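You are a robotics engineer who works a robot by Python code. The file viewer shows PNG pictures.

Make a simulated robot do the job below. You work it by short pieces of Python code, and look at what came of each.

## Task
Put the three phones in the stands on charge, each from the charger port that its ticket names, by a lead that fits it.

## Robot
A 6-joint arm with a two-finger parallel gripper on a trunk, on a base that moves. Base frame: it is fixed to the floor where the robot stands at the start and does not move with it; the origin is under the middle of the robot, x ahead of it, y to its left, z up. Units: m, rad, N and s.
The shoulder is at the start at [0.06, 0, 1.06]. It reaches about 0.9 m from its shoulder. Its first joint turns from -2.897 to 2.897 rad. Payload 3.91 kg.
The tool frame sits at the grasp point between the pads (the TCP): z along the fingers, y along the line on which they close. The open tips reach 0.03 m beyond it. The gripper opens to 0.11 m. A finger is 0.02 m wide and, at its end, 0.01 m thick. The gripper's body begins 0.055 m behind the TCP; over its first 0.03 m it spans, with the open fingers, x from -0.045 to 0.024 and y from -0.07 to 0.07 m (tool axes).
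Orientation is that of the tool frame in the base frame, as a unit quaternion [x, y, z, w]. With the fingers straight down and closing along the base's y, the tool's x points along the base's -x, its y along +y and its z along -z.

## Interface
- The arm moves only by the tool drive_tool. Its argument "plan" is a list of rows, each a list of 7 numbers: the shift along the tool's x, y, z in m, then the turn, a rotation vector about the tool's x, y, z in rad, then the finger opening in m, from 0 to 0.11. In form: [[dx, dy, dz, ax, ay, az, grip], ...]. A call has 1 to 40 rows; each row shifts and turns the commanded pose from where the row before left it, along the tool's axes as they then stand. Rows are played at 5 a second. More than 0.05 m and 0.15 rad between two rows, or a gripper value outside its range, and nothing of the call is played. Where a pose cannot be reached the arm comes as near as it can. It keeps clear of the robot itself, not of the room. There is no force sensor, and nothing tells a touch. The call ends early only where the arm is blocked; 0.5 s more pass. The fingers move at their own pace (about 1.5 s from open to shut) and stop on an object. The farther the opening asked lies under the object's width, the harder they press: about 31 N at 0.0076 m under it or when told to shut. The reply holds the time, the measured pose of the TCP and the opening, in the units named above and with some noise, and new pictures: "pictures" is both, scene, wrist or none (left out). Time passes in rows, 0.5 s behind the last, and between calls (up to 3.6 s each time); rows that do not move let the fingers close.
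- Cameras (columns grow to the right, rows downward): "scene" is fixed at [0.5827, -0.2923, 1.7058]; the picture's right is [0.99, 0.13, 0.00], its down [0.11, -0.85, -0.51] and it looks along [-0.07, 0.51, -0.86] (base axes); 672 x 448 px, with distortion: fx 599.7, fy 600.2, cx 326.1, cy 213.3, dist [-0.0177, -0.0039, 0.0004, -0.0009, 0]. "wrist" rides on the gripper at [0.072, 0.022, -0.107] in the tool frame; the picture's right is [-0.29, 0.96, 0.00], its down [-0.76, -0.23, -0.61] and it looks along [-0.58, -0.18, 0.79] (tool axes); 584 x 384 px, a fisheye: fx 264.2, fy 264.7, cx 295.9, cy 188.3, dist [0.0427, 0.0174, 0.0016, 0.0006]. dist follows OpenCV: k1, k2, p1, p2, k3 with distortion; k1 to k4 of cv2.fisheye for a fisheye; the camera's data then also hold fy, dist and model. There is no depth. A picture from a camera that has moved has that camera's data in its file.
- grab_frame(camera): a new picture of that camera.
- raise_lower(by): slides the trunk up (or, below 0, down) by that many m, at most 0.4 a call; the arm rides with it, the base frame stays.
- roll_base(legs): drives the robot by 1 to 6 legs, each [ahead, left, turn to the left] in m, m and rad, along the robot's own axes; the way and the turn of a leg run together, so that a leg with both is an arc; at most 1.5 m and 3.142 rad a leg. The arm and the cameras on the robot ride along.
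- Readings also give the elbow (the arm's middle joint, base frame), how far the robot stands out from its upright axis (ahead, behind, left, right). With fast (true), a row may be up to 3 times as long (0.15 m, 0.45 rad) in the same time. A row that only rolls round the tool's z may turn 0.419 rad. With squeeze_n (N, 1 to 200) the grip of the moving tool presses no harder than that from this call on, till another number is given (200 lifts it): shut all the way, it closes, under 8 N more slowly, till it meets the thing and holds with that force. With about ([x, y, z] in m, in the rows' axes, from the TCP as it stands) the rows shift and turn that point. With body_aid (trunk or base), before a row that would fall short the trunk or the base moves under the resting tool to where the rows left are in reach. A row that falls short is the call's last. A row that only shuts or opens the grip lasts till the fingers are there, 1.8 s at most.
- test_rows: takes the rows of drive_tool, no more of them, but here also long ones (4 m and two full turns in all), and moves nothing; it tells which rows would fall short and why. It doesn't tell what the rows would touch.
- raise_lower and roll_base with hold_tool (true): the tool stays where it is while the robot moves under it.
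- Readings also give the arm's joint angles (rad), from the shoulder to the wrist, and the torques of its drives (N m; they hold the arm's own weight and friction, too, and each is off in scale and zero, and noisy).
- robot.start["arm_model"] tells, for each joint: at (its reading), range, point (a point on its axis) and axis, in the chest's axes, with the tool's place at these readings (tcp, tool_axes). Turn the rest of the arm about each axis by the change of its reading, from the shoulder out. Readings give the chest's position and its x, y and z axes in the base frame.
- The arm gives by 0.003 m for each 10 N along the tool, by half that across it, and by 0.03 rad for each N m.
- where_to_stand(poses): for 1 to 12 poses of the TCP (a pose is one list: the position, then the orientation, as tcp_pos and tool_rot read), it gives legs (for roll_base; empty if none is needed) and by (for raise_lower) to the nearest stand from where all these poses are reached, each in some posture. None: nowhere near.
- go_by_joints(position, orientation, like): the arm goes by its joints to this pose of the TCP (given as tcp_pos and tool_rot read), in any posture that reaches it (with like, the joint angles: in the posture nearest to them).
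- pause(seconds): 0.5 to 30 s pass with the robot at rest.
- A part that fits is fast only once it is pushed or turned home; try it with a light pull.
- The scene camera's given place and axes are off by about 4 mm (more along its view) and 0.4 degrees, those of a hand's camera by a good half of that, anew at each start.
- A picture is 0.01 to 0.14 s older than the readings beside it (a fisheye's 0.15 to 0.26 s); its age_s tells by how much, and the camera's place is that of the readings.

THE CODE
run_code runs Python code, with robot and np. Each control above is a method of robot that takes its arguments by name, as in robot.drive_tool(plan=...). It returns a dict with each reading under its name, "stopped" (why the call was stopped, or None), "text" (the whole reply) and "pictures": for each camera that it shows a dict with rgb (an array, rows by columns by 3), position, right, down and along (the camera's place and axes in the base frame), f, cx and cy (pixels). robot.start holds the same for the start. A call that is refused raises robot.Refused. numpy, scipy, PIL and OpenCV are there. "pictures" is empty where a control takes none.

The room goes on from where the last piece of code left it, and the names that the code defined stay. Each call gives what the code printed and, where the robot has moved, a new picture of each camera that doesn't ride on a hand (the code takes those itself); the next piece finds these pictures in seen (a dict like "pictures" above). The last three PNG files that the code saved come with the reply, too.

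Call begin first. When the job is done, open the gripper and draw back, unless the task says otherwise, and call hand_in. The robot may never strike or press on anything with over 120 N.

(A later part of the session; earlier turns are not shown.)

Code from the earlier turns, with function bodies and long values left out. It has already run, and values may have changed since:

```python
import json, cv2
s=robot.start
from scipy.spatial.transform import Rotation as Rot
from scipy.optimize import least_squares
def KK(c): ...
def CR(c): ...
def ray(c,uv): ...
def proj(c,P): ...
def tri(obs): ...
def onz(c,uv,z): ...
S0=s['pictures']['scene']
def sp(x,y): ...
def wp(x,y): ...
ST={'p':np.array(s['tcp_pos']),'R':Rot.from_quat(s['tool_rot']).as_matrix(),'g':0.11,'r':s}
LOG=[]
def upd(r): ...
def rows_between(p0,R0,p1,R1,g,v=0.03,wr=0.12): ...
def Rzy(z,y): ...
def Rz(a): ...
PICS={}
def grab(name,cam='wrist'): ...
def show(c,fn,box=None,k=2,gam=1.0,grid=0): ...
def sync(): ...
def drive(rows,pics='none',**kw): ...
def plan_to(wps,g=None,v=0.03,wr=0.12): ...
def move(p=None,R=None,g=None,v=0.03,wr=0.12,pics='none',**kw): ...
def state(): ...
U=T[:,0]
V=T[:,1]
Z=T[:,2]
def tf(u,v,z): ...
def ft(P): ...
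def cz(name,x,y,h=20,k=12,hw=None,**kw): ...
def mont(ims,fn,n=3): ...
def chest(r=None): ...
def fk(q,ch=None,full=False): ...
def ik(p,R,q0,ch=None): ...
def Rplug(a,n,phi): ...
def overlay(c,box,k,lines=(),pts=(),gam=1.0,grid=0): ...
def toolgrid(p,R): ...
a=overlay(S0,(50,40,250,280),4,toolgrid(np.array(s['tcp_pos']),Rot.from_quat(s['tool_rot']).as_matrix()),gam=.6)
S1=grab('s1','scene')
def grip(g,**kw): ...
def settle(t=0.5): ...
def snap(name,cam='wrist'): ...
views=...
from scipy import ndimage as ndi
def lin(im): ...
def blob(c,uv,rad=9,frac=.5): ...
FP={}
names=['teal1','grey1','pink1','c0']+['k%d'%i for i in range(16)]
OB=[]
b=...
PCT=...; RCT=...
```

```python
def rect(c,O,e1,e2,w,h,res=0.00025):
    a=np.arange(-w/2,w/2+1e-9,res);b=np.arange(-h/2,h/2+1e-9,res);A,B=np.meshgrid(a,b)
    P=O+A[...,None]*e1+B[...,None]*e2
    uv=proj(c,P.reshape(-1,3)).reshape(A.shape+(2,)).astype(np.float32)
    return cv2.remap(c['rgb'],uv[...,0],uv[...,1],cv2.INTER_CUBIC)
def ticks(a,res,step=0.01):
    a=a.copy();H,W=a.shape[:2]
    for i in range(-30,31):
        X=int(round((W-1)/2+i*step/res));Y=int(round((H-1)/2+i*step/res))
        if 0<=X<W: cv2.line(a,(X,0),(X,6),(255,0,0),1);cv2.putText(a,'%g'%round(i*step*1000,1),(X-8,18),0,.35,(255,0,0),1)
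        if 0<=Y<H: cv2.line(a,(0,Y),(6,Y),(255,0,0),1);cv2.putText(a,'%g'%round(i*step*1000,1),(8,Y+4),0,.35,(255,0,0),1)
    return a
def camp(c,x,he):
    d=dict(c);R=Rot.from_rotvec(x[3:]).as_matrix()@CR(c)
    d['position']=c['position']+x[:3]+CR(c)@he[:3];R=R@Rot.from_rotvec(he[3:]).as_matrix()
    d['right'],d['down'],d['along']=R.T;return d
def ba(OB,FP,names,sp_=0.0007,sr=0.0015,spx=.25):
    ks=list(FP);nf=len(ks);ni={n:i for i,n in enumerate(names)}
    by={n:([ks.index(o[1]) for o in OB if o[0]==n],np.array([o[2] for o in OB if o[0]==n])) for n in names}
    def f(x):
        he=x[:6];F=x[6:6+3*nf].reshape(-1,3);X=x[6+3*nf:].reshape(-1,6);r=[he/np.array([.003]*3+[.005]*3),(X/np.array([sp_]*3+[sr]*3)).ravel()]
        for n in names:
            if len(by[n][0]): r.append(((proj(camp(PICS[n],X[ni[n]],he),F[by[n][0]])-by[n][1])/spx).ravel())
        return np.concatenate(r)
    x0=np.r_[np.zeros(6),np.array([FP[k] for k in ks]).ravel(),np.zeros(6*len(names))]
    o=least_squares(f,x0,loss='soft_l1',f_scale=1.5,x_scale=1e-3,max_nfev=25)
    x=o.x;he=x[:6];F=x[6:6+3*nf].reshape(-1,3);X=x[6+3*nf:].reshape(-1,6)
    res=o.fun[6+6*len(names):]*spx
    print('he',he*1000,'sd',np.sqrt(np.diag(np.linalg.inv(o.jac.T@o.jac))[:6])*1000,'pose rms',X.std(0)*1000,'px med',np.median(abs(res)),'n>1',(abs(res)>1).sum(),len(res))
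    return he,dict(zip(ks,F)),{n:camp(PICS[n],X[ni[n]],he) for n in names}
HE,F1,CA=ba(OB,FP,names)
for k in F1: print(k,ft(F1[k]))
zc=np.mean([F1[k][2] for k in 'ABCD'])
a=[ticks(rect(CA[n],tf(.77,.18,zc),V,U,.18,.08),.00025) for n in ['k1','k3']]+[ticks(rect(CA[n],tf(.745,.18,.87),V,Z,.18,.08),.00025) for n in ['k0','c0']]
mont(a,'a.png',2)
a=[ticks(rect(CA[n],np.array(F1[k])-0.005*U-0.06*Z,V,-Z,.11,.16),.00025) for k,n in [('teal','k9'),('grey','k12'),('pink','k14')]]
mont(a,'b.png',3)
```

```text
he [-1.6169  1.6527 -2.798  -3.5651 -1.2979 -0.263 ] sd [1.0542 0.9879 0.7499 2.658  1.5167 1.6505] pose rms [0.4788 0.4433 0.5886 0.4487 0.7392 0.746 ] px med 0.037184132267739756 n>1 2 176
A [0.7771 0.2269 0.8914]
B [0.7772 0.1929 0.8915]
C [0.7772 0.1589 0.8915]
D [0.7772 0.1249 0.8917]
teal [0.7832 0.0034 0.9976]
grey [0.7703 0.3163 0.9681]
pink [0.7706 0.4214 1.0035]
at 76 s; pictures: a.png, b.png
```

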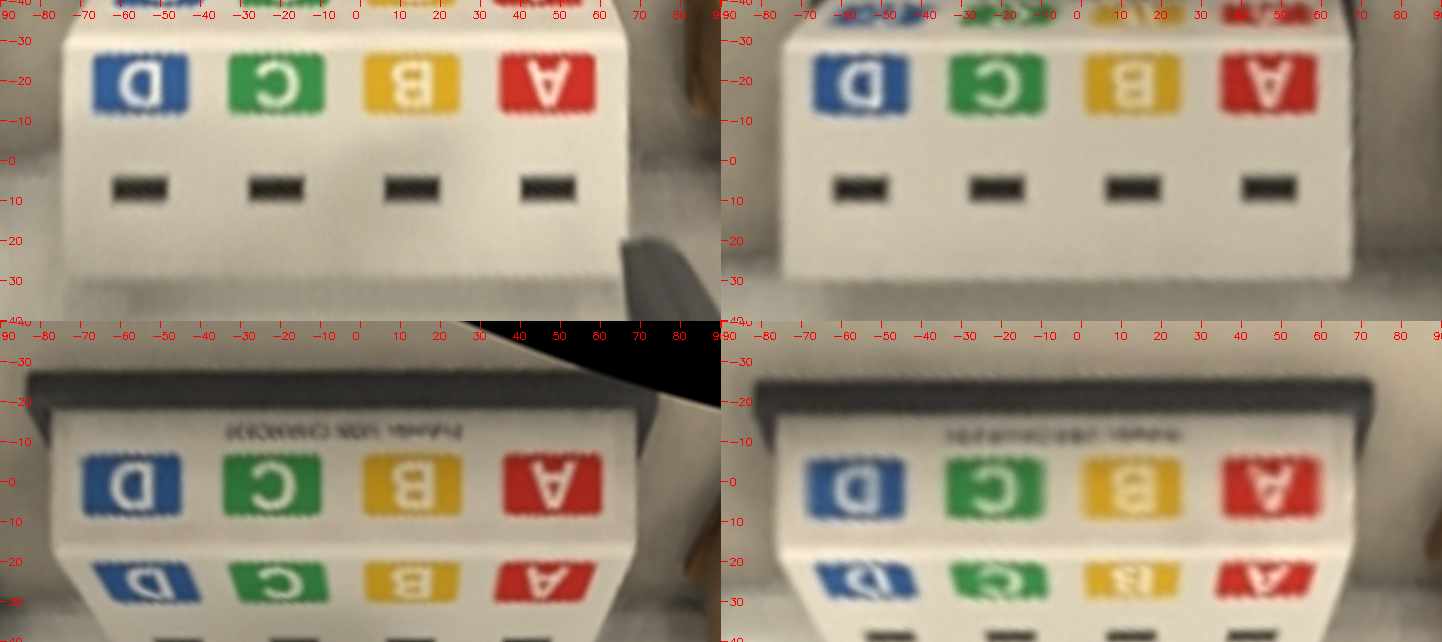

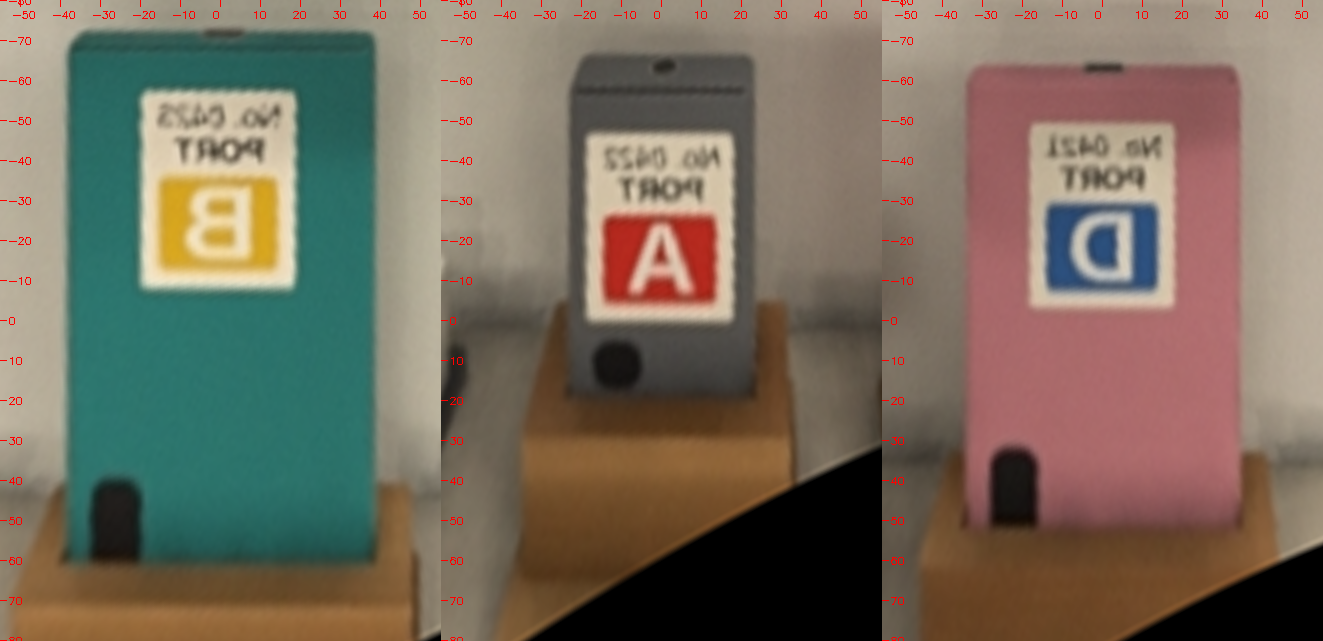

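```python
FM=np.zeros((384,584),np.uint8)
cv2.fillPoly(FM,[np.array([[0,384],[90,384],[118,288],[130,243],[170,190],[198,154],[214,153],[227,180],[209,232],[418,184],[386,134],[385,103],[402,101],[440,122],[492,172],[505,230],[556,320],[584,384]])],1)
yy,xx=np.mgrid[:384,:584];FM|=(np.hypot(xx-295.9,yy-188.3)>290).astype(np.uint8);FM[:2]=1;FM[:,:2]=1;FM[:,-2:]=1
def gridP(O,e1,e2,w,h,res):
    a=np.arange(-w/2,w/2+1e-9,res);b=np.arange(-h/2,h/2+1e-9,res);A,B=np.meshgrid(a,b)
    return (O+A[...,None]*e1+B[...,None]*e2).reshape(-1,3)
def samp(im,uv):
    uv=uv.astype(np.float64)
    return np.stack([ndi.map_coordinates(im[...,k],[uv[:,1],uv[:,0]],order=1,mode='nearest') for k in range(im.shape[2])],1)
def fl(c,sg=.6):
    return ndi.gaussian_filter(c['rgb'].astype(np.float32),(sg,sg,0))
def match(im,uv,tpl,rng=4,mask=None):
    if mask is not None:
        iu=np.clip(np.round(uv).astype(int),0,[mask.shape[1]-1,mask.shape[0]-1])
        if mask[iu[:,1],iu[:,0]].mean()>0.01: return None
    t=tpl-tpl.mean(0);t=t/np.linalg.norm(t)
    def r(d):
        v=samp(im,uv+d);v=v-v.mean(0);return (v/(np.linalg.norm(v)+1e-9)-t).ravel()
    best=min(((np.sum(r(np.array([i,j]))**2),i,j) for i in np.arange(-rng,rng+.1,2) for j in np.arange(-rng,rng+.1,2)))
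    d=np.array(best[1:],float)
    for it in range(8):
        r0=r(d);J=np.c_[(r(d+[.3,0])-r(d-[.3,0]))/.6,(r(d+[0,.3])-r(d-[0,.3]))/.6]
        st=-np.linalg.lstsq(J,r0,rcond=None)[0];d+=np.clip(st,-1,1)
        if np.abs(st).max()<.01: break
    return d,1-np.sum(r(d)**2)/2
PA={}
def addp(k,P,e1,e2,w,h,ref):
    PA[k]=dict(P=np.array(P),e1=e1,e2=e2,w=w,h=h,ref=ref,uv=proj(CA[ref],np.array(P)))
for k in 'ABCD':
    v=ft(F1[k])[1]
    addp('t'+k,tf(.751,v,zc),V,U,.029,.019,'k1');addp('f'+k,tf(.7475,v,.872),V,Z,.029,.019,'k0');addp(k,F1[k],V,U,.024,.016,'k1')
def via(ref,O,a,b,u):
    uv=proj(CA[ref],O+a*V-b*Z);d=ray(CA[ref],uv);p=CA[ref]['position'];return p+d*(u-p@U)/(d@U)
for k,ref,u,l,t,le in [('teal','k9',.7665,(0,-.024),(0,-.046),(-.026,.047)),('grey','k12',.763,(0,-.015),(0,-.036),(-.011,.011)),('pink','k14',.766,(0,-.018),(0,-.039),(-.022,.039))]:
    O=F1[k]-0.005*U-0.06*Z
    addp(k+'L',via(ref,O,*l,u),V,Z,.042,.028,ref);addp(k+'T',via(ref,O,*t,u),V,Z,.042,.024,ref);addp(k+'C',via(ref,O,*le,u),V,Z,.017,.019 if k!='grey' else .015,ref)
FP2={k:PA[k]['P'] for k in PA};FP2.update(teal=tf(.771,.0045,1.011),grey=F1['grey'],pink=F1['pink'])
IM={n:fl(PICS[n]) for n in names}
def tplof(k,F,CA):
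    a=PA[k];c=CA[a['ref']];d=ray(c,a['uv']);n=np.cross(a['e1'],a['e2']);P=c['position']+d*((F[k]-c['position'])@n)/(d@n)
    return samp(IM[a['ref']],proj(c,gridP(P,a['e1'],a['e2'],a['w'],a['h'],.0006)))
def observe(c,im,F,TP,keys=None,mask=FM,rng=4,thr=.9):
    out=[]
    for k in keys or PA:
        a=PA[k];n=np.cross(a['e1'],a['e2']);d=F[k]-c['position'];ds=np.linalg.norm(d)
        if abs(d@n)/ds<.3 or (ds>.33 and c['model']=='fisheye'): continue
        m=match(im,proj(c,gridP(F[k],a['e1'],a['e2'],a['w'],a['h'],.0006)),TP[k],rng,mask)
        if m is not None and m[1]>thr: out.append((k,proj(c,F[k])+m[0],m[1]))
    return out
F=FP2
for it in range(2):
    TP={k:tplof(k,F,CA) for k in PA};OB2=[]
    for n in names:
        OB2+=[(n,)+o for o in observe(CA[n],IM[n],F,TP,rng=4 if it==0 else 2)]
        for k in ['teal','grey','pink']:
            uv=proj(CA[n],F[k]);d=F[k]-CA[n]['position'];ds=np.linalg.norm(d)
            if -d[2]/ds<.4 or ds>.26 or not(0<uv[0]<583 and 0<uv[1]<383) or FM[int(uv[1]),int(uv[0])]: continue
            b=blob(PICS[n],uv,7)
            if b is not None: OB2.append((n,k,b[0],1))
    HE,F,CA=ba(OB2,F,names,spx=.15)
for k in F: print(k,ft(F[k]),sum(o[1]==k for o in OB2),np.round(np.sqrt(np.mean([np.sum((proj(CA[o[0]],F[k])-o[2])**2) for o in OB2 if o[1]==k])),2))
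```

```text
he [-1.2877  1.4644 -2.7523 -3.0287 -0.4205 -0.0786] sd [0.9129 0.7937 0.6835 1.9782 1.2306 1.3134] pose rms [0.6121 0.4913 0.6468 0.5611 0.575  0.719 ] px med 0.020762190073469355 n>1 0 418
he [-1.2785  1.486  -2.7533 -2.9225 -0.4429 -0.1477] sd [0.9117 0.7934 0.6833 1.9722 1.2285 1.3108] pose rms [0.6125 0.4934 0.6487 0.5683 0.5477 0.7051] px med 0.0198480081197161 n>1 0 422
tA [0.7511 0.2276 0.8911] 13 0.03
fA [0.7395 0.2258 0.8782] 12 0.06
A [0.7766 0.2275 0.8914] 9 0.03
tB [0.7511 0.1935 0.8912] 14 0.03
fB [0.7396 0.1934 0.8782] 12 0.04
B [0.7767 0.1937 0.8915] 10 0.09
tC [0.751  0.1595 0.8912] 13 0.03
fC [0.7396 0.1609 0.8782] 12 0.04
C [0.7768 0.1596 0.8915] 10 0.05
tD [0.751  0.1256 0.8912] 13 0.06
fD [0.7397 0.1286 0.8781] 11 0.05
D [0.7772 0.1257 0.8914] 7 0.05
tealL [0.7671 0.0074 0.9708] 5 0.05
tealT [0.7671 0.0074 0.9916] 4 0.06
tealC [ 0.767  -0.0171  0.9038] 7 0.07
greyL [0.7632 0.317  0.9247] 12 0.04
greyT [0.7632 0.317  0.9455] 11 0.04
greyC [0.7632 0.3061 0.8989] 10 0.1
pinkL [0.7662 0.4219 0.9605] 5 0.05
pinkT [0.7663 0.422  0.9816] 4 0.06
pinkC [0.766  0.3998 0.9035] 8 0.06
teal [0.7785 0.005  1.0036] 1 0.0
grey [0.7706 0.3167 0.9674] 4 0.06
pink [0.7711 0.4219 1.0029] 4 0.12
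at 76 s; pictures: none, as the robot has not moved
```

```python
F['teal']=tf(.7712,.0074,1.0129)
ob=[]
for n in ['teal1','k10','k5','k3','grey1','pink1','k9']:
    uv=proj(CA[n],F['teal']);b=blob(PICS[n],uv,5);print(n,uv,b)
    if b is not None and np.linalg.norm(b[0]-uv)<2 and n in('teal1','k10','k5'): ob.append((CA[n],b[0]))
P,e=tri(ob);print(ft(P),e)
PICS['S0']=dict(S0)
def pnp(c,obs,F,he=None,sp_=.0007,sr=.0012,spx=.08,x0=None):
    he=HE if he is None else he
    Ps=np.array([F[o[0]] for o in obs]).reshape(-1,3);uv=np.array([o[1] for o in obs]).reshape(-1,2)
    def f(x): return np.r_[x/np.array([sp_]*3+[sr]*3),((proj(camp(c,x,he),Ps)-uv)/spx).ravel() if len(obs) else []]
    o=least_squares(f,np.zeros(6),loss='soft_l1',f_scale=2,x_scale=1e-3)
    d=camp(c,o.x,he);d['x']=o.x;d['res']=np.abs(o.fun[6:]).mean()*spx if len(obs) else 0;d['n']=len(obs);d['cov']=np.linalg.inv(o.jac.T@o.jac);return d
so=observe(S0,fl(S0),F,TP,mask=None,rng=6,thr=.8)
for k in ['teal','grey','pink']:
    b=blob(S0,{'teal':sp(674,762),'grey':sp(585,283),'pink':sp(583,94)}[k],5)
    if b is not None: so.append((k,b[0],1))
print([(o[0],np.round(o[1]-proj(S0,F[o[0]]),1),round(o[2],2)) for o in so])
SC=pnp(S0,so,F,np.zeros(6),.004,.007,.15);print(SC['x']*1000,SC['res'])
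def cam0(c): return camp(c,np.zeros(6),HE)
# wrist camera in the tool frame
TC=dict(PICS['g000']);TC['position']=PCT.copy();TC['right'],TC['down'],TC['along']=RCT.T;TC=cam0(TC)
print(TC['position'])
ims=[]
for n in ['g110','g070','g035','g016']:
    g=PICS[n]['gap'];c=dict(TC);c['rgb']=PICS[n]['rgb']
    for sg in(-1,1):
        L=[(np.array([[.01,sg*g/2,0],[.01,sg*g/2,.03],[-.01,sg*g/2,.03],[-.01,sg*g/2,0]]),(255,0,0))]
        uv=proj(c,np.array([0,sg*g/2,.027]))
        ims.append(overlay(c,(uv[0]-20,uv[1]-24,uv[0]+20,uv[1]+16),10,L,gam=.7,grid=10)[:400,:400])
mont(ims,'a.png',4)
```

```text
teal1 [296.59  180.416] (array([296.3699, 181.4071]), np.int64(33))
k10 [303.9516 190.2063] None
k5 [116.4509 212.1514] None
k3 [142.2311 248.7569] None
grey1 [ 61.7184 239.6727] None
pink1 [ 29.9472 246.911 ] None
k9 [274.1021 129.3827] None
[0.7941 0.0002 0.9813] [array([0., 0.])]
[('tA', array([-2.4,  2.4]), np.float32(0.97)), ('A', array([-2.4,  2.6]), np.float32(0.99)), ('tB', array([-2.5,  2.6]), np.float32(0.96)), ('B', array([-2.6,  2.6]), np.float32(0.99)), ('tC', array([-2.7,  2.6]), np.float32(0.98)), ('C', array([-2.6,  2.7]), np.float32(0.99)), ('tD', array([-2.8,  2.8]), np.float32(0.96)), ('D', array([-2.8,  2.8]), np.float32(0.99)), ('grey', array([-1.9,  2.7]), 1), ('pink', array([-1.4,  2.4]), 1)]
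[ 1.1103  3.6264  0.4144  0.3221 -6.1615  4.3292] 0.0319608157946071
[ 0.0725  0.0209 -0.1113]
at 76 s; pictures: a.png
```

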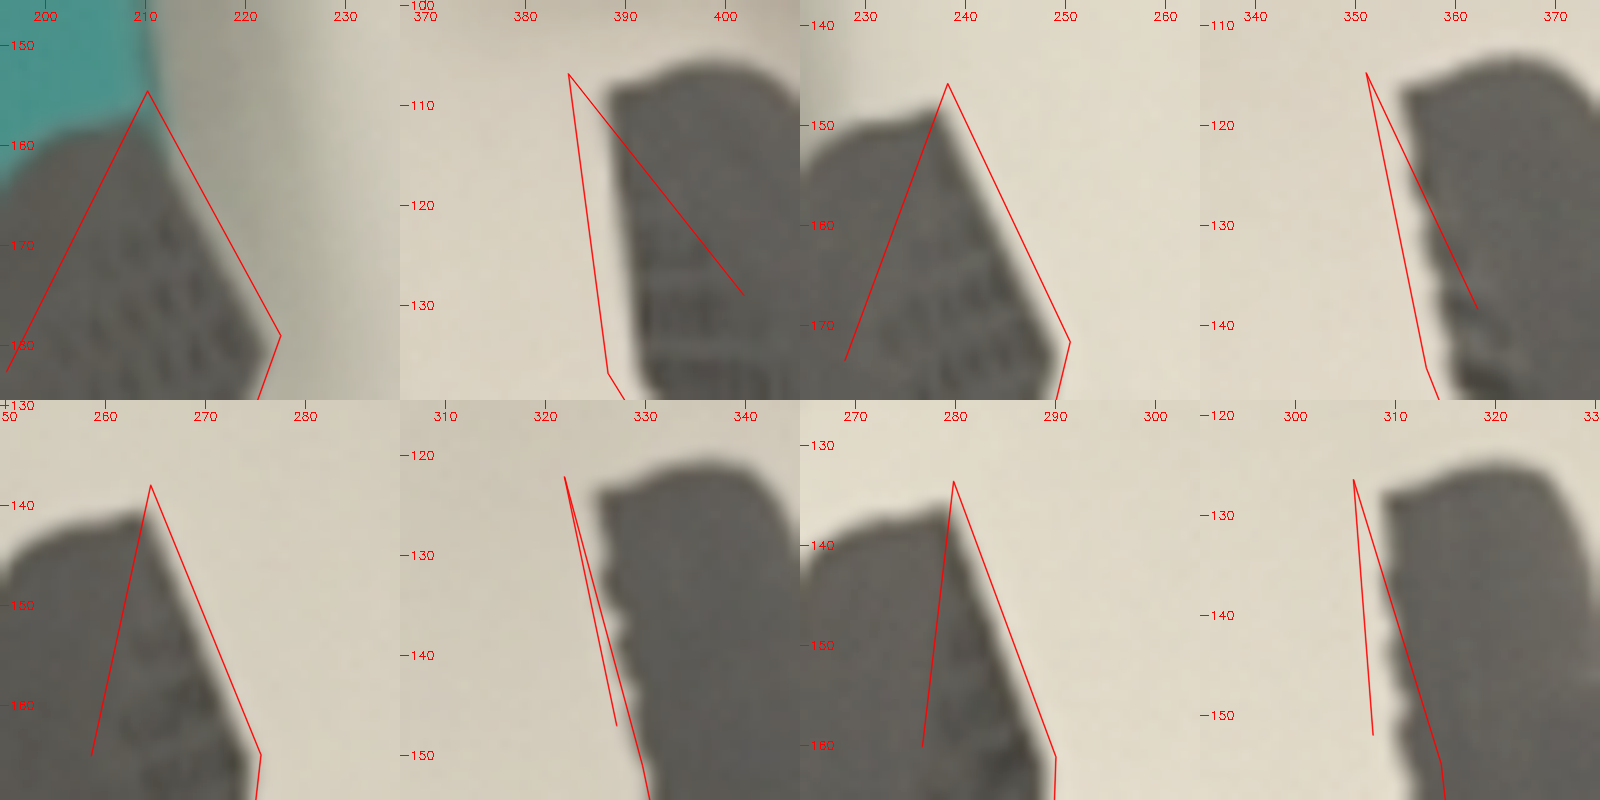

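```python
D_=[(.1098,-1,(209.6,157.0)),(.1098,1,(388.0,108.3)),(.0699,-1,(237.3,148.0)),(.0699,1,(354.2,116.5)),(.0352,-1,(263.9,140.4)),(.0352,1,(324.7,123.6)),(.0159,-1,(279.1,136.0)),(.0159,1,(308.4,127.7))]
def f(x): 
    r=[proj(TC,np.array([x[0],x[1]+sg*(g/2+x[3]),x[2]]))-uv for g,sg,uv in D_]
    r+=[proj(TC,np.array([x[4],x[1]-(g/2+x[3]),x[2]]))-uv for g,uv in[(.1098,(222.3,180.6)),(.0699,(249.3,173.0))]]
    return np.concatenate(r)
o=least_squares(f,[.01,0,.03,0,-.01],x_scale=1e-3);print(o.x*1000,np.round(o.fun,2))
P,e=tri([(CA['teal1'],np.array([296.37,181.41])),(SC,[q for q in so if q[0]=='teal'][0][1] if any(q[0]=='teal' for q in so) else sp(674,762))]);print(ft(P),e)
for n in ['n1','n2','n3','f0','f1','f2']: CA[n]=cam0(PICS[n])
for n,a,b in [('orange far',(144,242),('f1',532,161)),('orange near',(99,1112),('n2',537,191)),('black far',(212,208),('f1',651,251)),('black near',(183,1053),('n2',653,262)),('white far',(413,205),('f2',620,310)),('white near',(434,1047),('n3',673,275)),('far corner',(103,156),('f1',751,7))]:
    P,e=tri([(SC,sp(*a)),(CA[b[0]],wp(*b[1:]))]);print(n,ft(P),e)
ims=[ticks(rect(CA[n],tf(u,v,.858),V,U,.06,.04,.0001),.0001,.005) for n,u,v in [('f1',.53,.43),('f1',.572,.46),('f2',.70,.47),('n2',.53,-.11),('n2',.57,-.08),('n3',.69,-.075)]]
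mont(ims,'a.png',3)
mont([ticks(rect(CA['teal1'],F['teal'],V,U,.1,.04,.0001),.0001,.005),ticks(rect(SC,F['teal'],V,U,.1,.04,.0001),.0001,.005),ticks(rect(CA['k10'],F['teal'],V,U,.1,.04,.0001),.0001,.005)],'b.png',1)
```

```text
[ 9.481   0.4826 28.1785  0.9182 -9.7206] [-0.32 -0.07 -0.31  0.01  0.12  0.2   0.05 -0.28 -0.02 -0.05  0.11  0.04  0.18 -0.05  0.14  0.22 -0.05 -0.1   0.05  0.1 ]
[0.7729 0.0069 1.0121] [array([0.3, 0.3]), array([-0.2,  0.1])]
orange far [0.5283 0.4355 0.8558] [array([-0.4,  0.1]), array([0.5, 0.9])]
orange near [ 0.5294 -0.1109  0.8554] [array([-0.4,  0.2]), array([0.7, 0.6])]
black far [0.5702 0.4642 0.8576] [array([-0.5,  0.3]), array([0.9, 1.2])]
black near [ 0.5681 -0.0805  0.8519] [array([-0.5,  0.7]), array([1.5, 0.6])]
white far [0.6987 0.4746 0.8563] [array([-0.3,  0.2]), array([0.5, 0.8])]
white near [ 0.6893 -0.0733  0.8585] [array([ 0.1, -0.1]), array([-0.2, -0.1])]
far corner [0.4993 0.5149 0.8498] [array([ 0.2, -0. ]), array([-0.2, -0.5])]
at 76 s; pictures: a.png, b.png
```

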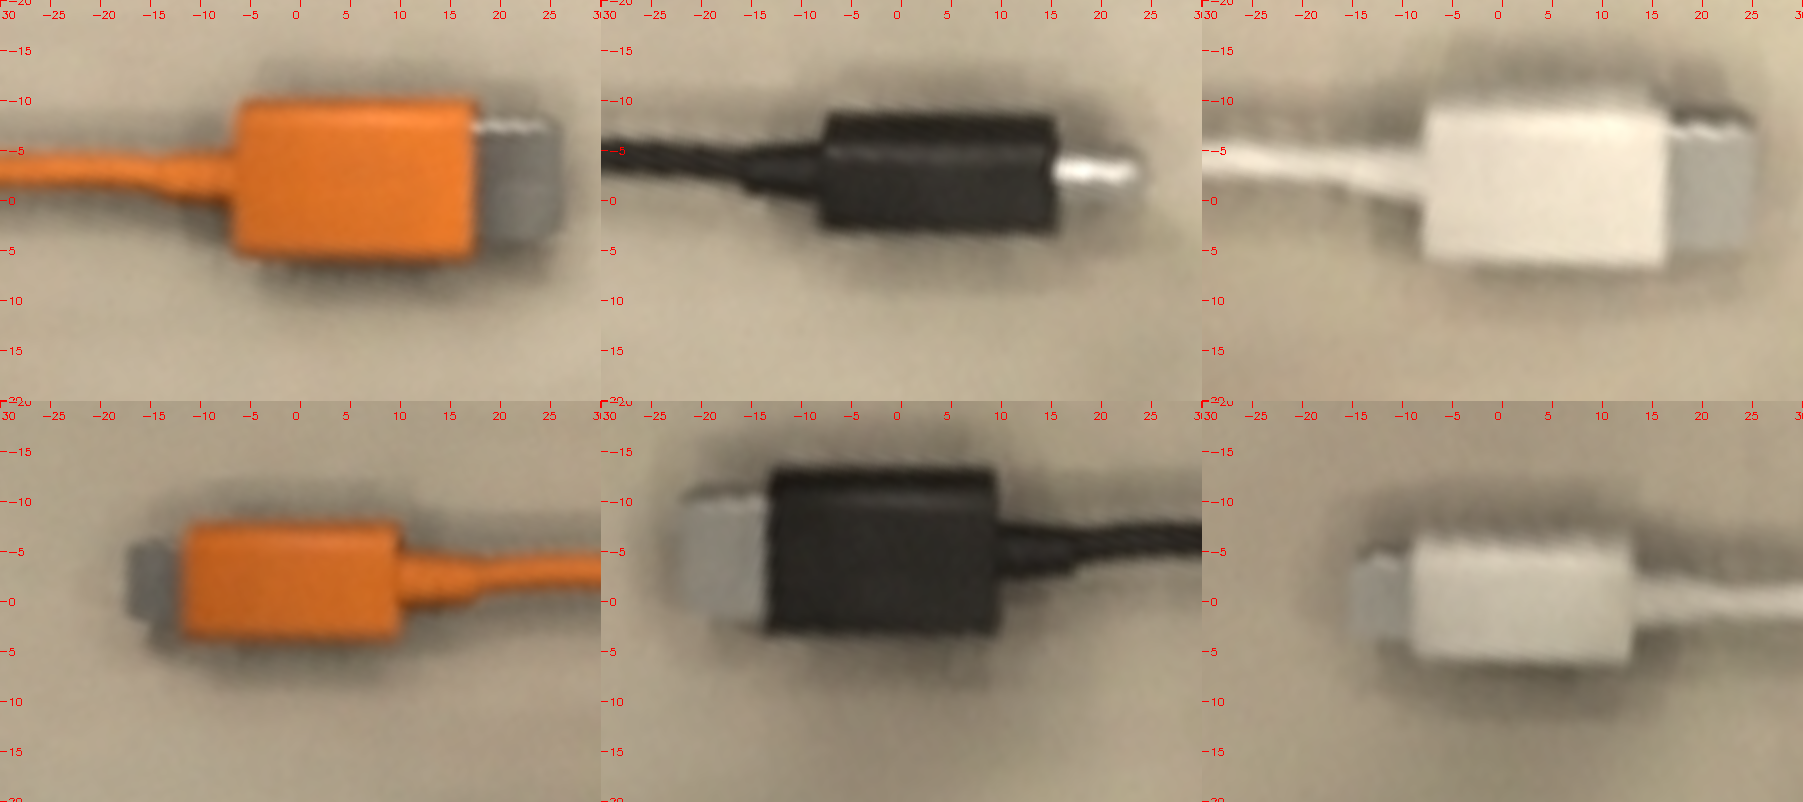

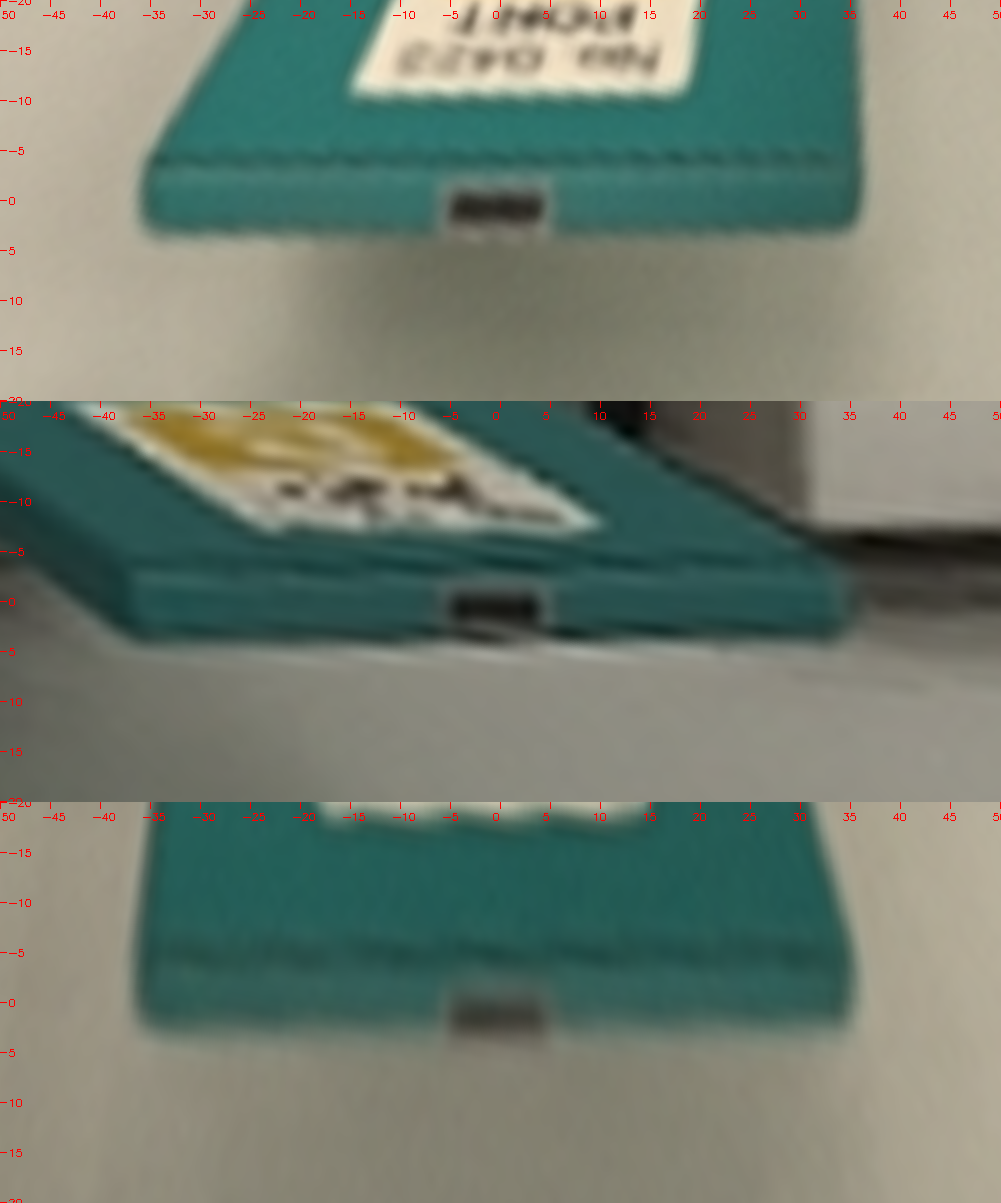

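```python
F['teal']=tf(.7722,.0070,1.0126)
RTC=CR(TC);PTC=TC['position']
def toolof(c):
    R=CR(c)@RTC.T;return c['position']-R@PTC,R
def finger_mask(g):
    M=np.zeros((384,584),np.uint8)
    cv2.fillPoly(M,[np.array([[0,384],[90,384],[118,288],[130,243],[209,230],[418,181],[484,171],[505,200],[556,320],[584,384]])],1)
    for sg in(-1,1):
        for z0,z1,t in[(.008,.03,.012),(-.055,.012,.017),(-.055,-.02,.022)]:
            P=np.array([[x,sg*(g/2+y),z] for x in(-.011,.011) for y in(-.001,t) for z in(z0,z1)])
            cv2.fillConvexPoly(M,cv2.convexHull(np.round(proj(TC,P)).astype(np.int32)),1)
    yy,xx=np.mgrid[:384,:584];M|=(np.hypot(xx-295.9,yy-188.3)>290).astype(np.uint8);M[:2]=1;M[:,:2]=1;M[:,-2:]=1
    return M
def locate(c,thr=.93,extra=None,keys=None):
    M=finger_mask(c['gap'])
    if extra is not None: M=M|extra
    im=fl(c);ob=observe(cam0(c),im,F,TP,mask=M,thr=thr,keys=keys)
    d=pnp(c,ob,F)
    ob=[o for o in ob if np.linalg.norm(proj(d,F[o[0]])-o[1])<.35]
    d=pnp(c,ob,F);d['ob']=[o[0] for o in ob];d['vp'],d['vR']=toolof(d);return d
PHI=50
RI=Rplug(-Z,-U,PHI)
move(tf(.66,.25,1.05),RI,g=0.016);move(tf(.735,.19,.965),RI);settle()
def probe(tag=''):
    c=snap('tmp');d=locate(c)
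    print(tag,'cmd',np.round(1000*ft(ST['cp']),2),'vis-cmd',np.round(1000*ft(d['vp']-ST['cp']),2),'rot',np.round(1000*ft(Rot.from_matrix(d['vR']@ST['cR'].T).as_rotvec()),1),'n',d['n'],'res %.2f'%d['res'],'tau',ST['r']['joint torques'][:6],'t',ST['r']['time_s'])
    return d
d=probe()
print(np.sqrt(np.diag(d['cov']))*1000)
for st in [-Z]*5+[U]*4+[-U]*4+[V]*4+[-V]*4:
    move(ST['cp']+0.0005*st);settle();d=probe()
show(d,'a.png')
```

```text
cmd [735. 190. 965.] vis-cmd [-1.17 -3.11 -2.1 ] rot [0.5 6.7 2.5] n 17 res 0.05 tau [-0.07, -14.71, -0.41, -7.18, -0.01, -0.68] t 79.8
[0.0855 0.0768 0.1345 0.2577 0.8224 0.3197]
 cmd [735.  190.  964.5] vis-cmd [-1.34 -2.93 -1.44] rot [0.5 6.6 2.5] n 17 res 0.05 tau [0.05, -14.53, -0.44, -7.26, 0.0, -0.69] t 80.5
 cmd [735. 190. 964.] vis-cmd [-0.63 -2.46 -1.62] rot [0.3 6.1 2.3] n 17 res 0.04 tau [0.21, -14.29, -0.59, -7.08, 0.03, -0.72] t 81.4
 cmd [735.  190.  963.5] vis-cmd [ 0.03 -1.04 -1.84] rot [0.6 5.6 2.4] n 17 res 0.04 tau [0.06, -14.41, -0.41, -7.37, 0.08, -0.71] t 82.4
 cmd [735. 190. 963.] vis-cmd [ 0.03 -1.07 -1.34] rot [0.6 5.7 2.4] n 17 res 0.04 tau [-0.06, -14.5, -0.47, -7.25, 0.03, -0.66] t 83.2
 cmd [735.  190.  962.5] vis-cmd [ 0.79 -0.62 -0.53] rot [0.6 6.  2.7] n 17 res 0.04 tau [0.1, -14.83, -0.21, -7.24, -0.01, -0.74] t 84.2
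 cmd [735.5 190.  962.5] vis-cmd [ 1.09 -1.21 -1.21] rot [0.7 6.2 2.7] n 17 res 0.05 tau [0.25, -14.6, -0.37, -7.03, 0.04, -0.74] t 85.2
 cmd [736.  190.  962.5] vis-cmd [ 0.3  -0.77 -0.87] rot [0.7 6.3 2.8] n 17 res 0.05 tau [0.12, -14.47, -0.66, -7.21, 0.01, -0.7] t 86.1
 cmd [736.5 190.  962.5] vis-cmd [ 0.5  -0.34  0.46] rot [0.8 5.3 2.7] n 17 res 0.05 tau [-0.12, -14.47, -0.31, -6.95, 0.02, -0.69] t 87.1
 cmd [737.  190.  962.5] vis-cmd [ 1.27 -1.16  0.37] rot [0.7 7.  2.6] n 17 res 0.05 tau [0.02, -14.76, -0.5, -7.21, 0.01, -0.72] t 88.2
 cmd [736.5 190.  962.5] vis-cmd [ 1.76 -1.14  0.42] rot [0.7 6.9 2.7] n 17 res 0.05 tau [-0.03, -14.53, -0.28, -7.17, 0.0, -0.74] t 89.0
 cmd [736.  190.  962.5] vis-cmd [ 1.08 -1.35 -0.1 ] rot [0.4 6.5 2.2] n 17 res 0.04 tau [-0.12, -14.12, -0.56, -7.23, 0.02, -0.73] t 90.2
 cmd [735.5 190.  962.5] vis-cmd [ 0.34 -2.    0.18] rot [0.5 6.  2.2] n 17 res 0.04 tau [0.04, -14.26, -0.34, -7.12, 0.04, -0.71] t 91.1
 cmd [735.  190.  962.5] vis-cmd [-0.42 -1.59  0.5 ] rot [0.5 6.2 2.4] n 17 res 0.04 tau [0.02, -14.42, 0.04, -7.11, 0.05, -0.71] t 92.2
 cmd [735.  190.5 962.5] vis-cmd [ 0.31 -1.64 -0.19] rot [0.6 5.8 2.6] n 17 res 0.04 tau [0.2, -14.45, -0.43, -7.18, 0.05, -0.75] t 93.1
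 cmd [735.  191.  962.5] vis-cmd [ 0.76 -1.31 -0.64] rot [0.7 6.1 2.7] n 17 res 0.05 tau [0.1, -14.31, -0.34, -6.94, 0.06, -0.72] t 94.4
 cmd [735.  191.5 962.5] vis-cmd [ 0.48 -1.42 -0.3 ] rot [0.6 6.1 2.7] n 17 res 0.04 tau [0.41, -14.36, -0.38, -7.15, 0.04, -0.71] t 95.4
 cmd [735.  192.  962.5] vis-cmd [ 0.19 -1.5  -0.98] rot [0.7 6.  2.8] n 17 res 0.04 tau [0.34, -14.22, -0.31, -7.25, -0.01, -0.72] t 96.3
 cmd [735.  191.5 962.5] vis-cmd [ 0.22 -1.02 -0.98] rot [0.7 6.  2.7] n 17 res 0.05 tau [0.01, -14.38, -0.3, -7.03, 0.01, -0.72] t 97.1
 cmd [735.  191.  962.5] vis-cmd [ 0.21 -0.52 -0.98] rot [0.7 6.  2.8] n 17 res 0.04 tau [0.2, -14.48, -0.5, -7.17, 0.02, -0.74] t 97.9
 cmd [735.  190.5 962.5] vis-cmd [-0.03 -0.64 -0.66] rot [0.8 6.  2.7] n 17 res 0.04 tau [-0.19, -14.44, -0.11, -7.11, 0.05, -0.7] t 98.8
 cmd [735.  190.  962.5] vis-cmd [-0.36 -0.98 -0.69] rot [0.9 6.1 2.7] n 17 res 0.05 tau [0.1, -14.37, -0.46, -6.92, 0.05, -0.75] t 99.9
at 100 s; pictures: scene, a.png
```

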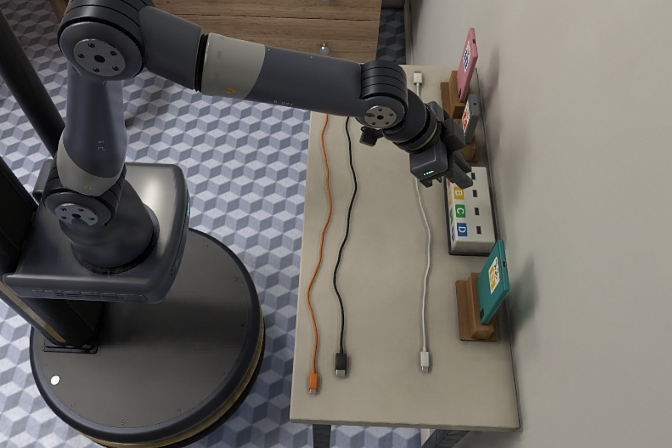

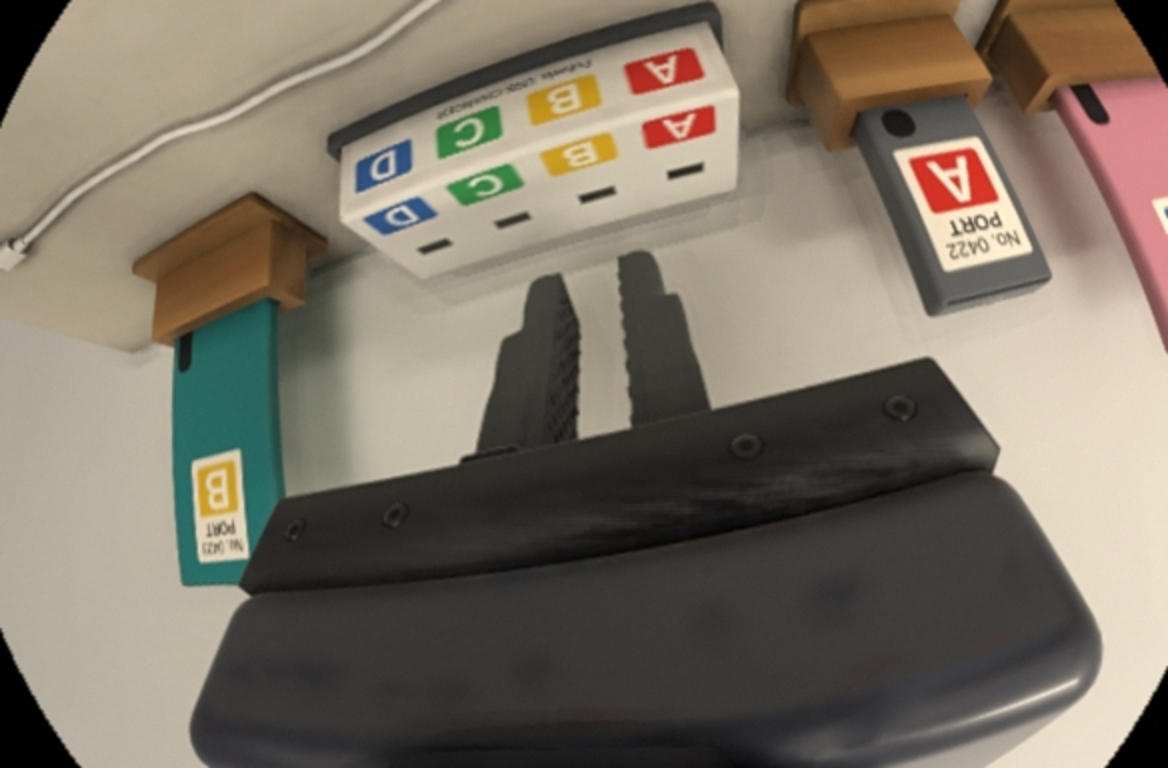

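```python
def trunk(dz):
    r=upd(robot.raise_lower(by=float(dz)));ST['cp']=ST['cp']+[0,0,dz];return r
for dz in [-.001,-.002,-.005,.005,.002,.001]:
    try:
        r=trunk(dz);d=probe('trunk %g'%dz)
    except robot.Refused as e: print(e)
print(r['text'])
for i in range(2):
    drive([[0,0,0,0,0,0,ST['g']]]*3);probe('zero')
for i in range(2):
    settle(2);probe('pause')
for st in [-Z,-Z,Z,Z]:
    move(ST['cp']+0.002*st,v=.00021);probe('fine')
for st in [-Z,-Z,Z,Z]:
    move(ST['cp']+0.002*st);probe('one')
```

```text
trunk -0.001 cmd [735.  190.  961.5] vis-cmd [-0.68 -0.63 -0.54] rot [0.8 6.2 3. ] n 17 res 0.05 tau [0.21, -14.48, -0.47, -7.07, 0.11, -0.78] t 100.6
trunk -0.002 cmd [735.  190.  959.5] vis-cmd [-1.24 -1.03 -1.56] rot [0.6 6.1 2.5] n 17 res 0.05 tau [0.23, -14.34, -0.39, -6.89, 0.01, -0.8] t 101.3
trunk -0.005 cmd [735.  190.  954.5] vis-cmd [-0.71 -0.68 -1.54] rot [0.7 6.5 2.5] n 16 res 0.05 tau [-0.4, -13.88, 0.02, -7.3, -0.05, -0.72] t 102.0
trunk 0.005 cmd [735.  190.  959.5] vis-cmd [-0.84 -0.76 -0.04] rot [0.8 6.3 2.7] n 17 res 0.05 tau [0.18, -14.88, -0.48, -7.57, 0.03, -0.59] t 102.8
trunk 0.002 cmd [735.  190.  961.5] vis-cmd [-1.04 -1.38 -0.74] rot [0.7 6.1 2.6] n 17 res 0.04 tau [-0.58, -13.84, -0.47, -7.36, -0.06, -0.66] t 103.5
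trunk 0.001 cmd [735.  190.  962.5] vis-cmd [-0.62 -1.49  0.17] rot [0.5 5.8 2.4] n 17 res 0.04 tau [0.33, -14.13, -0.31, -7.57, 0.03, -0.65] t 104.3
time_s: 104.3
tcp_pos: [0.7125, 0.2593, 0.9609]
tool_rot: [-0.046, 0.939, 0.017, 0.34]
finger_gap: 0.0156
joint angles: [-0.007, 0.478, 0.0, 1.295, -0.002, 0.675, 0.005]
joint torques: [0.33, -14.13, -0.31, -7.57, 0.03, -0.65, 0.02]
elbow: [0.2586, 0.2135, 1.2164]
trunk travel left (down, up): [-0.32, 0.27]
robot x, y, heading: [0.0606, 0.192, 0.093]
stands out: [0.683, 0.296, 0.296, 0.296]
chest position: [0.0602, 0.1936, 0.8795]
chest axes: [[0.9956, 0.0932, -0.0008], [-0.0932, 0.9956, -0.0005], [0.0007, 0.0005, 1.0]]
zero cmd [735.  190.  962.5] vis-cmd [-0.56 -1.44 -0.48] rot [0.5 6.2 2.4] n 17 res 0.04 tau [0.12, -14.48, -0.21, -7.1, 0.02, -0.76] t 104.9
zero cmd [735.  190.  962.5] vis-cmd [-0.57 -1.44 -0.49] rot [0.5 6.3 2.4] n 17 res 0.04 tau [0.07, -14.5, -0.45, -7.4, 0.01, -0.7] t 105.6
pause cmd [735.  190.  962.5] vis-cmd [-0.57 -1.44 -0.5 ] rot [0.5 6.2 2.4] n 17 res 0.04 tau [0.19, -14.41, -0.18, -7.17, 0.01, -0.72] t 107.6
pause cmd [735.  190.  962.5] vis-cmd [-0.57 -1.44 -0.5 ] rot [0.5 6.3 2.5] n 17 res 0.04 tau [0.3, -14.31, -0.44, -7.23, 0.0, -0.75] t 109.6
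fine cmd [735.  190.  960.5] vis-cmd [-0.11 -1.16 -1.15] rot [0.6 5.6 2.5] n 17 res 0.05 tau [0.09, -14.29, -0.37, -7.43, 0.03, -0.71] t 111.7
fine cmd [735.  190.  958.5] vis-cmd [ 0.1  -0.88 -0.61] rot [0.8 5.8 2.8] n 17 res 0.05 tau [0.25, -14.11, -0.3, -6.65, 0.0, -0.79] t 113.8
fine cmd [735.  190.  960.5] vis-cmd [ 0.17 -0.56 -1.06] rot [0.8 5.7 2.8] n 17 res 0.05 tau [0.4, -14.71, -0.38, -7.08, 0.13, -0.71] t 115.9
fine cmd [735.  190.  962.5] vis-cmd [-0.04 -2.15 -1.44] rot [0.6 6.2 2.4] n 17 res 0.04 tau [0.07, -14.72, -0.61, -7.04, 0.01, -0.73] t 118.0
one cmd [735.  190.  960.5] vis-cmd [-0.28 -1.89 -0.02] rot [0.6 6.  2.2] n 17 res 0.05 tau [-0.19, -14.43, -0.59, -7.63, 0.02, -0.78] t 118.5
one cmd [735.  190.  958.5] vis-cmd [ 0.47 -1.26 -0.16] rot [0.8 6.  2.6] n 17 res 0.05 tau [-0.11, -14.58, -0.54, -6.81, -0.09, -0.82] t 119.1
one cmd [735.  190.  960.5] vis-cmd [ 0.32 -1.07 -3.21] rot [0.8 6.4 2.8] n 17 res 0.06 tau [0.02, -14.72, -0.54, -7.28, -0.05, -0.63] t 119.4
one cmd [735.  190.  962.5] vis-cmd [-0.18 -1.01 -2.83] rot [0.7 6.3 2.7] n 17 res 0.05 tau [0.32, -14.84, -0.3, -7.25, 0.05, -0.71] t 119.9
at 120 s; pictures: scene
```

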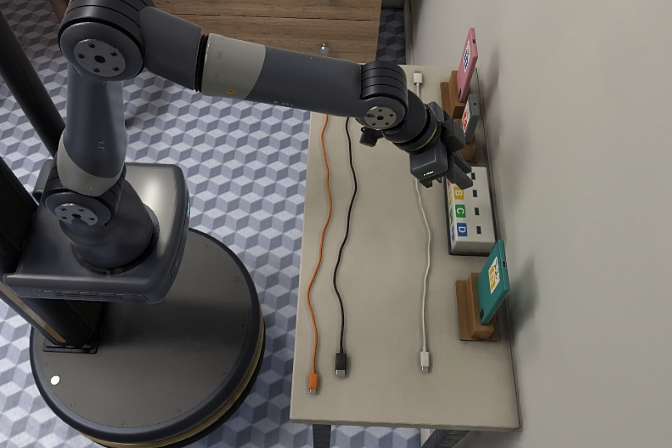

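```python
def patch(im,x,y,h):
    yy,xx=np.mgrid[-h:h+1,-h:h+1];uv=np.c_[xx.ravel()+x,yy.ravel()+y].astype(float);return uv,samp(im,uv)
settle(1);c=snap('t0');sc=grab('t0s','scene')
pB=patch(fl(c),298,97,10);pF=patch(fl(c),400,190,14);pS=patch(fl(sc),428,170,10);pS2=patch(fl(sc),460,205,8)
def probe2(tag):
    c=snap('tmp');d=locate(c);im=fl(c);sc=fl(grab('tmps','scene'));L=ST['r']
    p,R=fk(L['joint angles'])
    print(tag,'vis',np.round(1000*ft(d['vp']-ST['cp']),2),'camread',np.round(1000*ft(toolof(cam0(c))[0]-ST['cp']),2),'tcpread',np.round(1000*ft(ST['p']-ST['cp']),1),'fk',np.round(1000*ft(p-ST['cp']),1),'B',np.round(match(im,*pB,rng=6)[0],2),'body',np.round(match(im,*pF,rng=2)[0],2),'scene',np.round(match(sc,*pS,rng=2)[0],2),np.round(match(sc,*pS2,rng=2)[0],2),L['joint angles'],L['chest position'])
probe2('start')
for i in range(3):
    move(ST['cp']-0.002*Z);settle(1);probe2('dn')
    move(ST['cp']+0.002*Z);settle(1);probe2('up')
for i in range(2):
    trunk(-.002);settle(1);probe2('tdn')
    trunk(.002);settle(1);probe2('tup')
```

```text
start vis [-0.19 -1.23 -1.55] camread [-0.62 -1.88 -1.39] tcpread [-0.2 -0.7 -1.9] fk [-1.5 -0.2 -1.9] B [-0.01  0.  ] body [ 0.04 -0.01] scene [-0. -0.] [0. 0.] [-0.009, 0.48, 0.0, 1.295, -0.002, 0.674, 0.005] [0.0602, 0.1936, 0.8794]
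dn vis [ 0.19 -0.39 -1.44] camread [ 1.79 -0.33 -1.39] tcpread [-0.2  0.8 -1.5] fk [-0.9  0.2 -1.2] B [-0.75  2.12] body [0.01 0.  ] scene [0.34 0.2 ] [-0. -0.] [-0.01, 0.482, 0.0, 1.297, -0.003, 0.668, 0.009] [0.0602, 0.1936, 0.8794]
up vis [-0.25  0.18 -1.55] camread [-0.98  0.47 -1.46] tcpread [-0.3  0.9 -1.5] fk [-1.5 -0.  -1.9] B [-1.83  0.54] body [-0.05  0.02] scene [ 0.01 -0.83] [ 0.01 -0.  ] [-0.01, 0.48, 0.0, 1.295, -0.005, 0.674, 0.01] [0.0602, 0.1936, 0.8794]
dn vis [ 0.24 -1.04 -0.96] camread [ 1.38 -0.61  0.26] tcpread [-0.8 -0.2 -1.2] fk [-0.7 -0.4 -0.6] B [0.01 1.28] body [ 0.04 -0.01] scene [0.14 0.46] [0. 0.] [-0.009, 0.482, 0.0, 1.295, -0.003, 0.67, 0.005] [0.0602, 0.1936, 0.8794]
up vis [-0.17 -0.46 -0.98] camread [ 1.27 -0.29 -0.5 ] tcpread [-1.8  0.1 -2.2] fk [-1.1  0.2 -1.1] B [-1.17 -0.35] body [ 0.09 -0.02] scene [ 0.26 -0.76] [0. 0.] [-0.01, 0.48, 0.0, 1.293, -0.003, 0.675, 0.009] [0.0602, 0.1936, 0.8794]
dn vis [-0.56 -1.31 -1.1 ] camread [-0.05 -1.55 -0.43] tcpread [-0.9 -1.4 -1.3] fk [-1.5 -0.2 -0.9] B [0.63 1.88] body [ 0.05 -0.01] scene [-0.43  0.62] [-0.  0.] [-0.009, 0.48, 0.0, 1.299, -0.002, 0.668, 0.005] [0.0602, 0.1936, 0.8794]
up vis [-0.34 -0.77 -0.83] camread [ 0.15 -0.08 -0.64] tcpread [-2.  -0.1 -1.5] fk [-1.3 -0.4  0.1] B [-0.7  -0.49] body [-0.02 -0.  ] scene [ 0.2  -0.65] [0. 0.] [-0.009, 0.478, 0.0, 1.293, -0.003, 0.675, 0.007] [0.0602, 0.1936, 0.8794]
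tdn vis [ 0.19 -0.97 -0.66] camread [-0.27 -0.54 -0.02] tcpread [-0.4  0.2  0. ] fk [-0.7 -0.4 -0.6] B [-0.17  1.02] body [-0.05  0.01] scene [0.24 0.27] [0. 0.] [-0.009, 0.482, 0.0, 1.295, -0.003, 0.67, 0.007] [0.0602, 0.1936, 0.8794]
tup vis [-0.33 -1.18 -1.02] camread [ 0.57 -0.65 -0.46] tcpread [-0.7 -0.4 -1. ] fk [-1.8 -0.2 -0.8] B [-0.21 -0.49] body [-0.  0.] scene [ 0.03 -0.32] [0. 0.] [-0.009, 0.478, 0.0, 1.295, -0.002, 0.675, 0.005] [0.0602, 0.1936, 0.8794]
tdn vis [-0.13 -0.84 -1.15] camread [-0.97  0.84 -1.35] tcpread [-0.1 -1.2 -1.2] fk [-1.2 -0.4 -1.5] B [-0.1   1.85] body [-0.04  0.01] scene [-0.11  0.38] [-0. -0.] [-0.009, 0.482, 0.0, 1.297, -0.003, 0.67, 0.007] [0.0602, 0.1936, 0.8794]
tup vis [-0.37 -1.46 -0.82] camread [-0.37 -0.43 -0.96] tcpread [-0.1 -1.3 -1.3] fk [-1.3 -1.4  0.1] B [ 0.2  -0.79] body [0. 0.] scene [ 0.06 -0.23] [0.01 0.01] [-0.007, 0.478, 0.0, 1.293, -0.002, 0.675, 0.005] [0.0602, 0.1936, 0.8794]
at 137 s; pictures: scene
```

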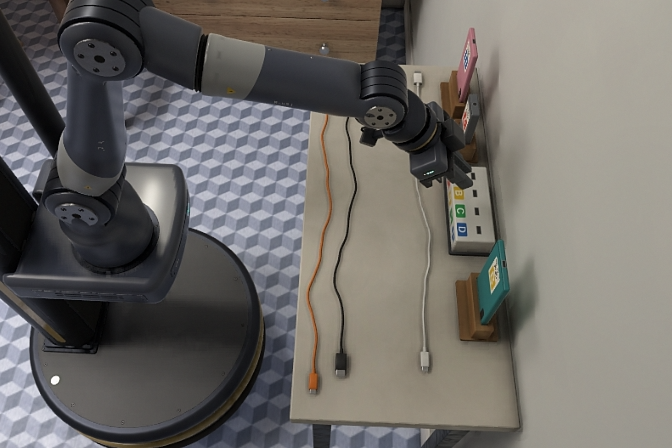

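```python
for uv in [(140,249),(465,179),(120,293),(499,225),(96,362),(550,325)]:
    d=ray(TC,np.array(uv,float));print(uv,[TC['position']+d*(x-TC['position'][0])/d[0] for x in(0.024,0.028)])
mont([ticks(rect(CA['f2'],tf(.73,.43,.853),V,U,.2,.12,.00025),.00025),ticks(rect(CA['teal1'],tf(.73,-.02,.853),V,U,.2,.12,.00025),.00025),ticks(rect(CA['pink1'],tf(.73,.43,.853),V,U,.2,.12,.00025),.00025),ticks(rect(CA['k11'],tf(.73,-.02,.853),V,U,.2,.12,.00025),.00025)],'a.png',2)
```

```text
(140, 249) [array([ 0.024 , -0.0514, -0.0589]), array([ 0.028 , -0.0455, -0.0632])]
(465, 179) [array([ 0.024 ,  0.0543, -0.0594]), array([ 0.028 ,  0.0516, -0.0637])]
(120, 293) [array([ 0.024 , -0.051 , -0.0772]), array([ 0.028, -0.045, -0.08 ])]
(499, 225) [array([ 0.024 ,  0.0543, -0.0771]), array([ 0.028 ,  0.0516, -0.08  ])]
(96, 362) [array([ 0.024 , -0.0489, -0.0996]), array([ 0.028 , -0.0431, -0.1006])]
(550, 325) [array([ 0.024 ,  0.0522, -0.1015]), array([ 0.028 ,  0.0497, -0.1023])]
at 137 s; pictures: a.png
```

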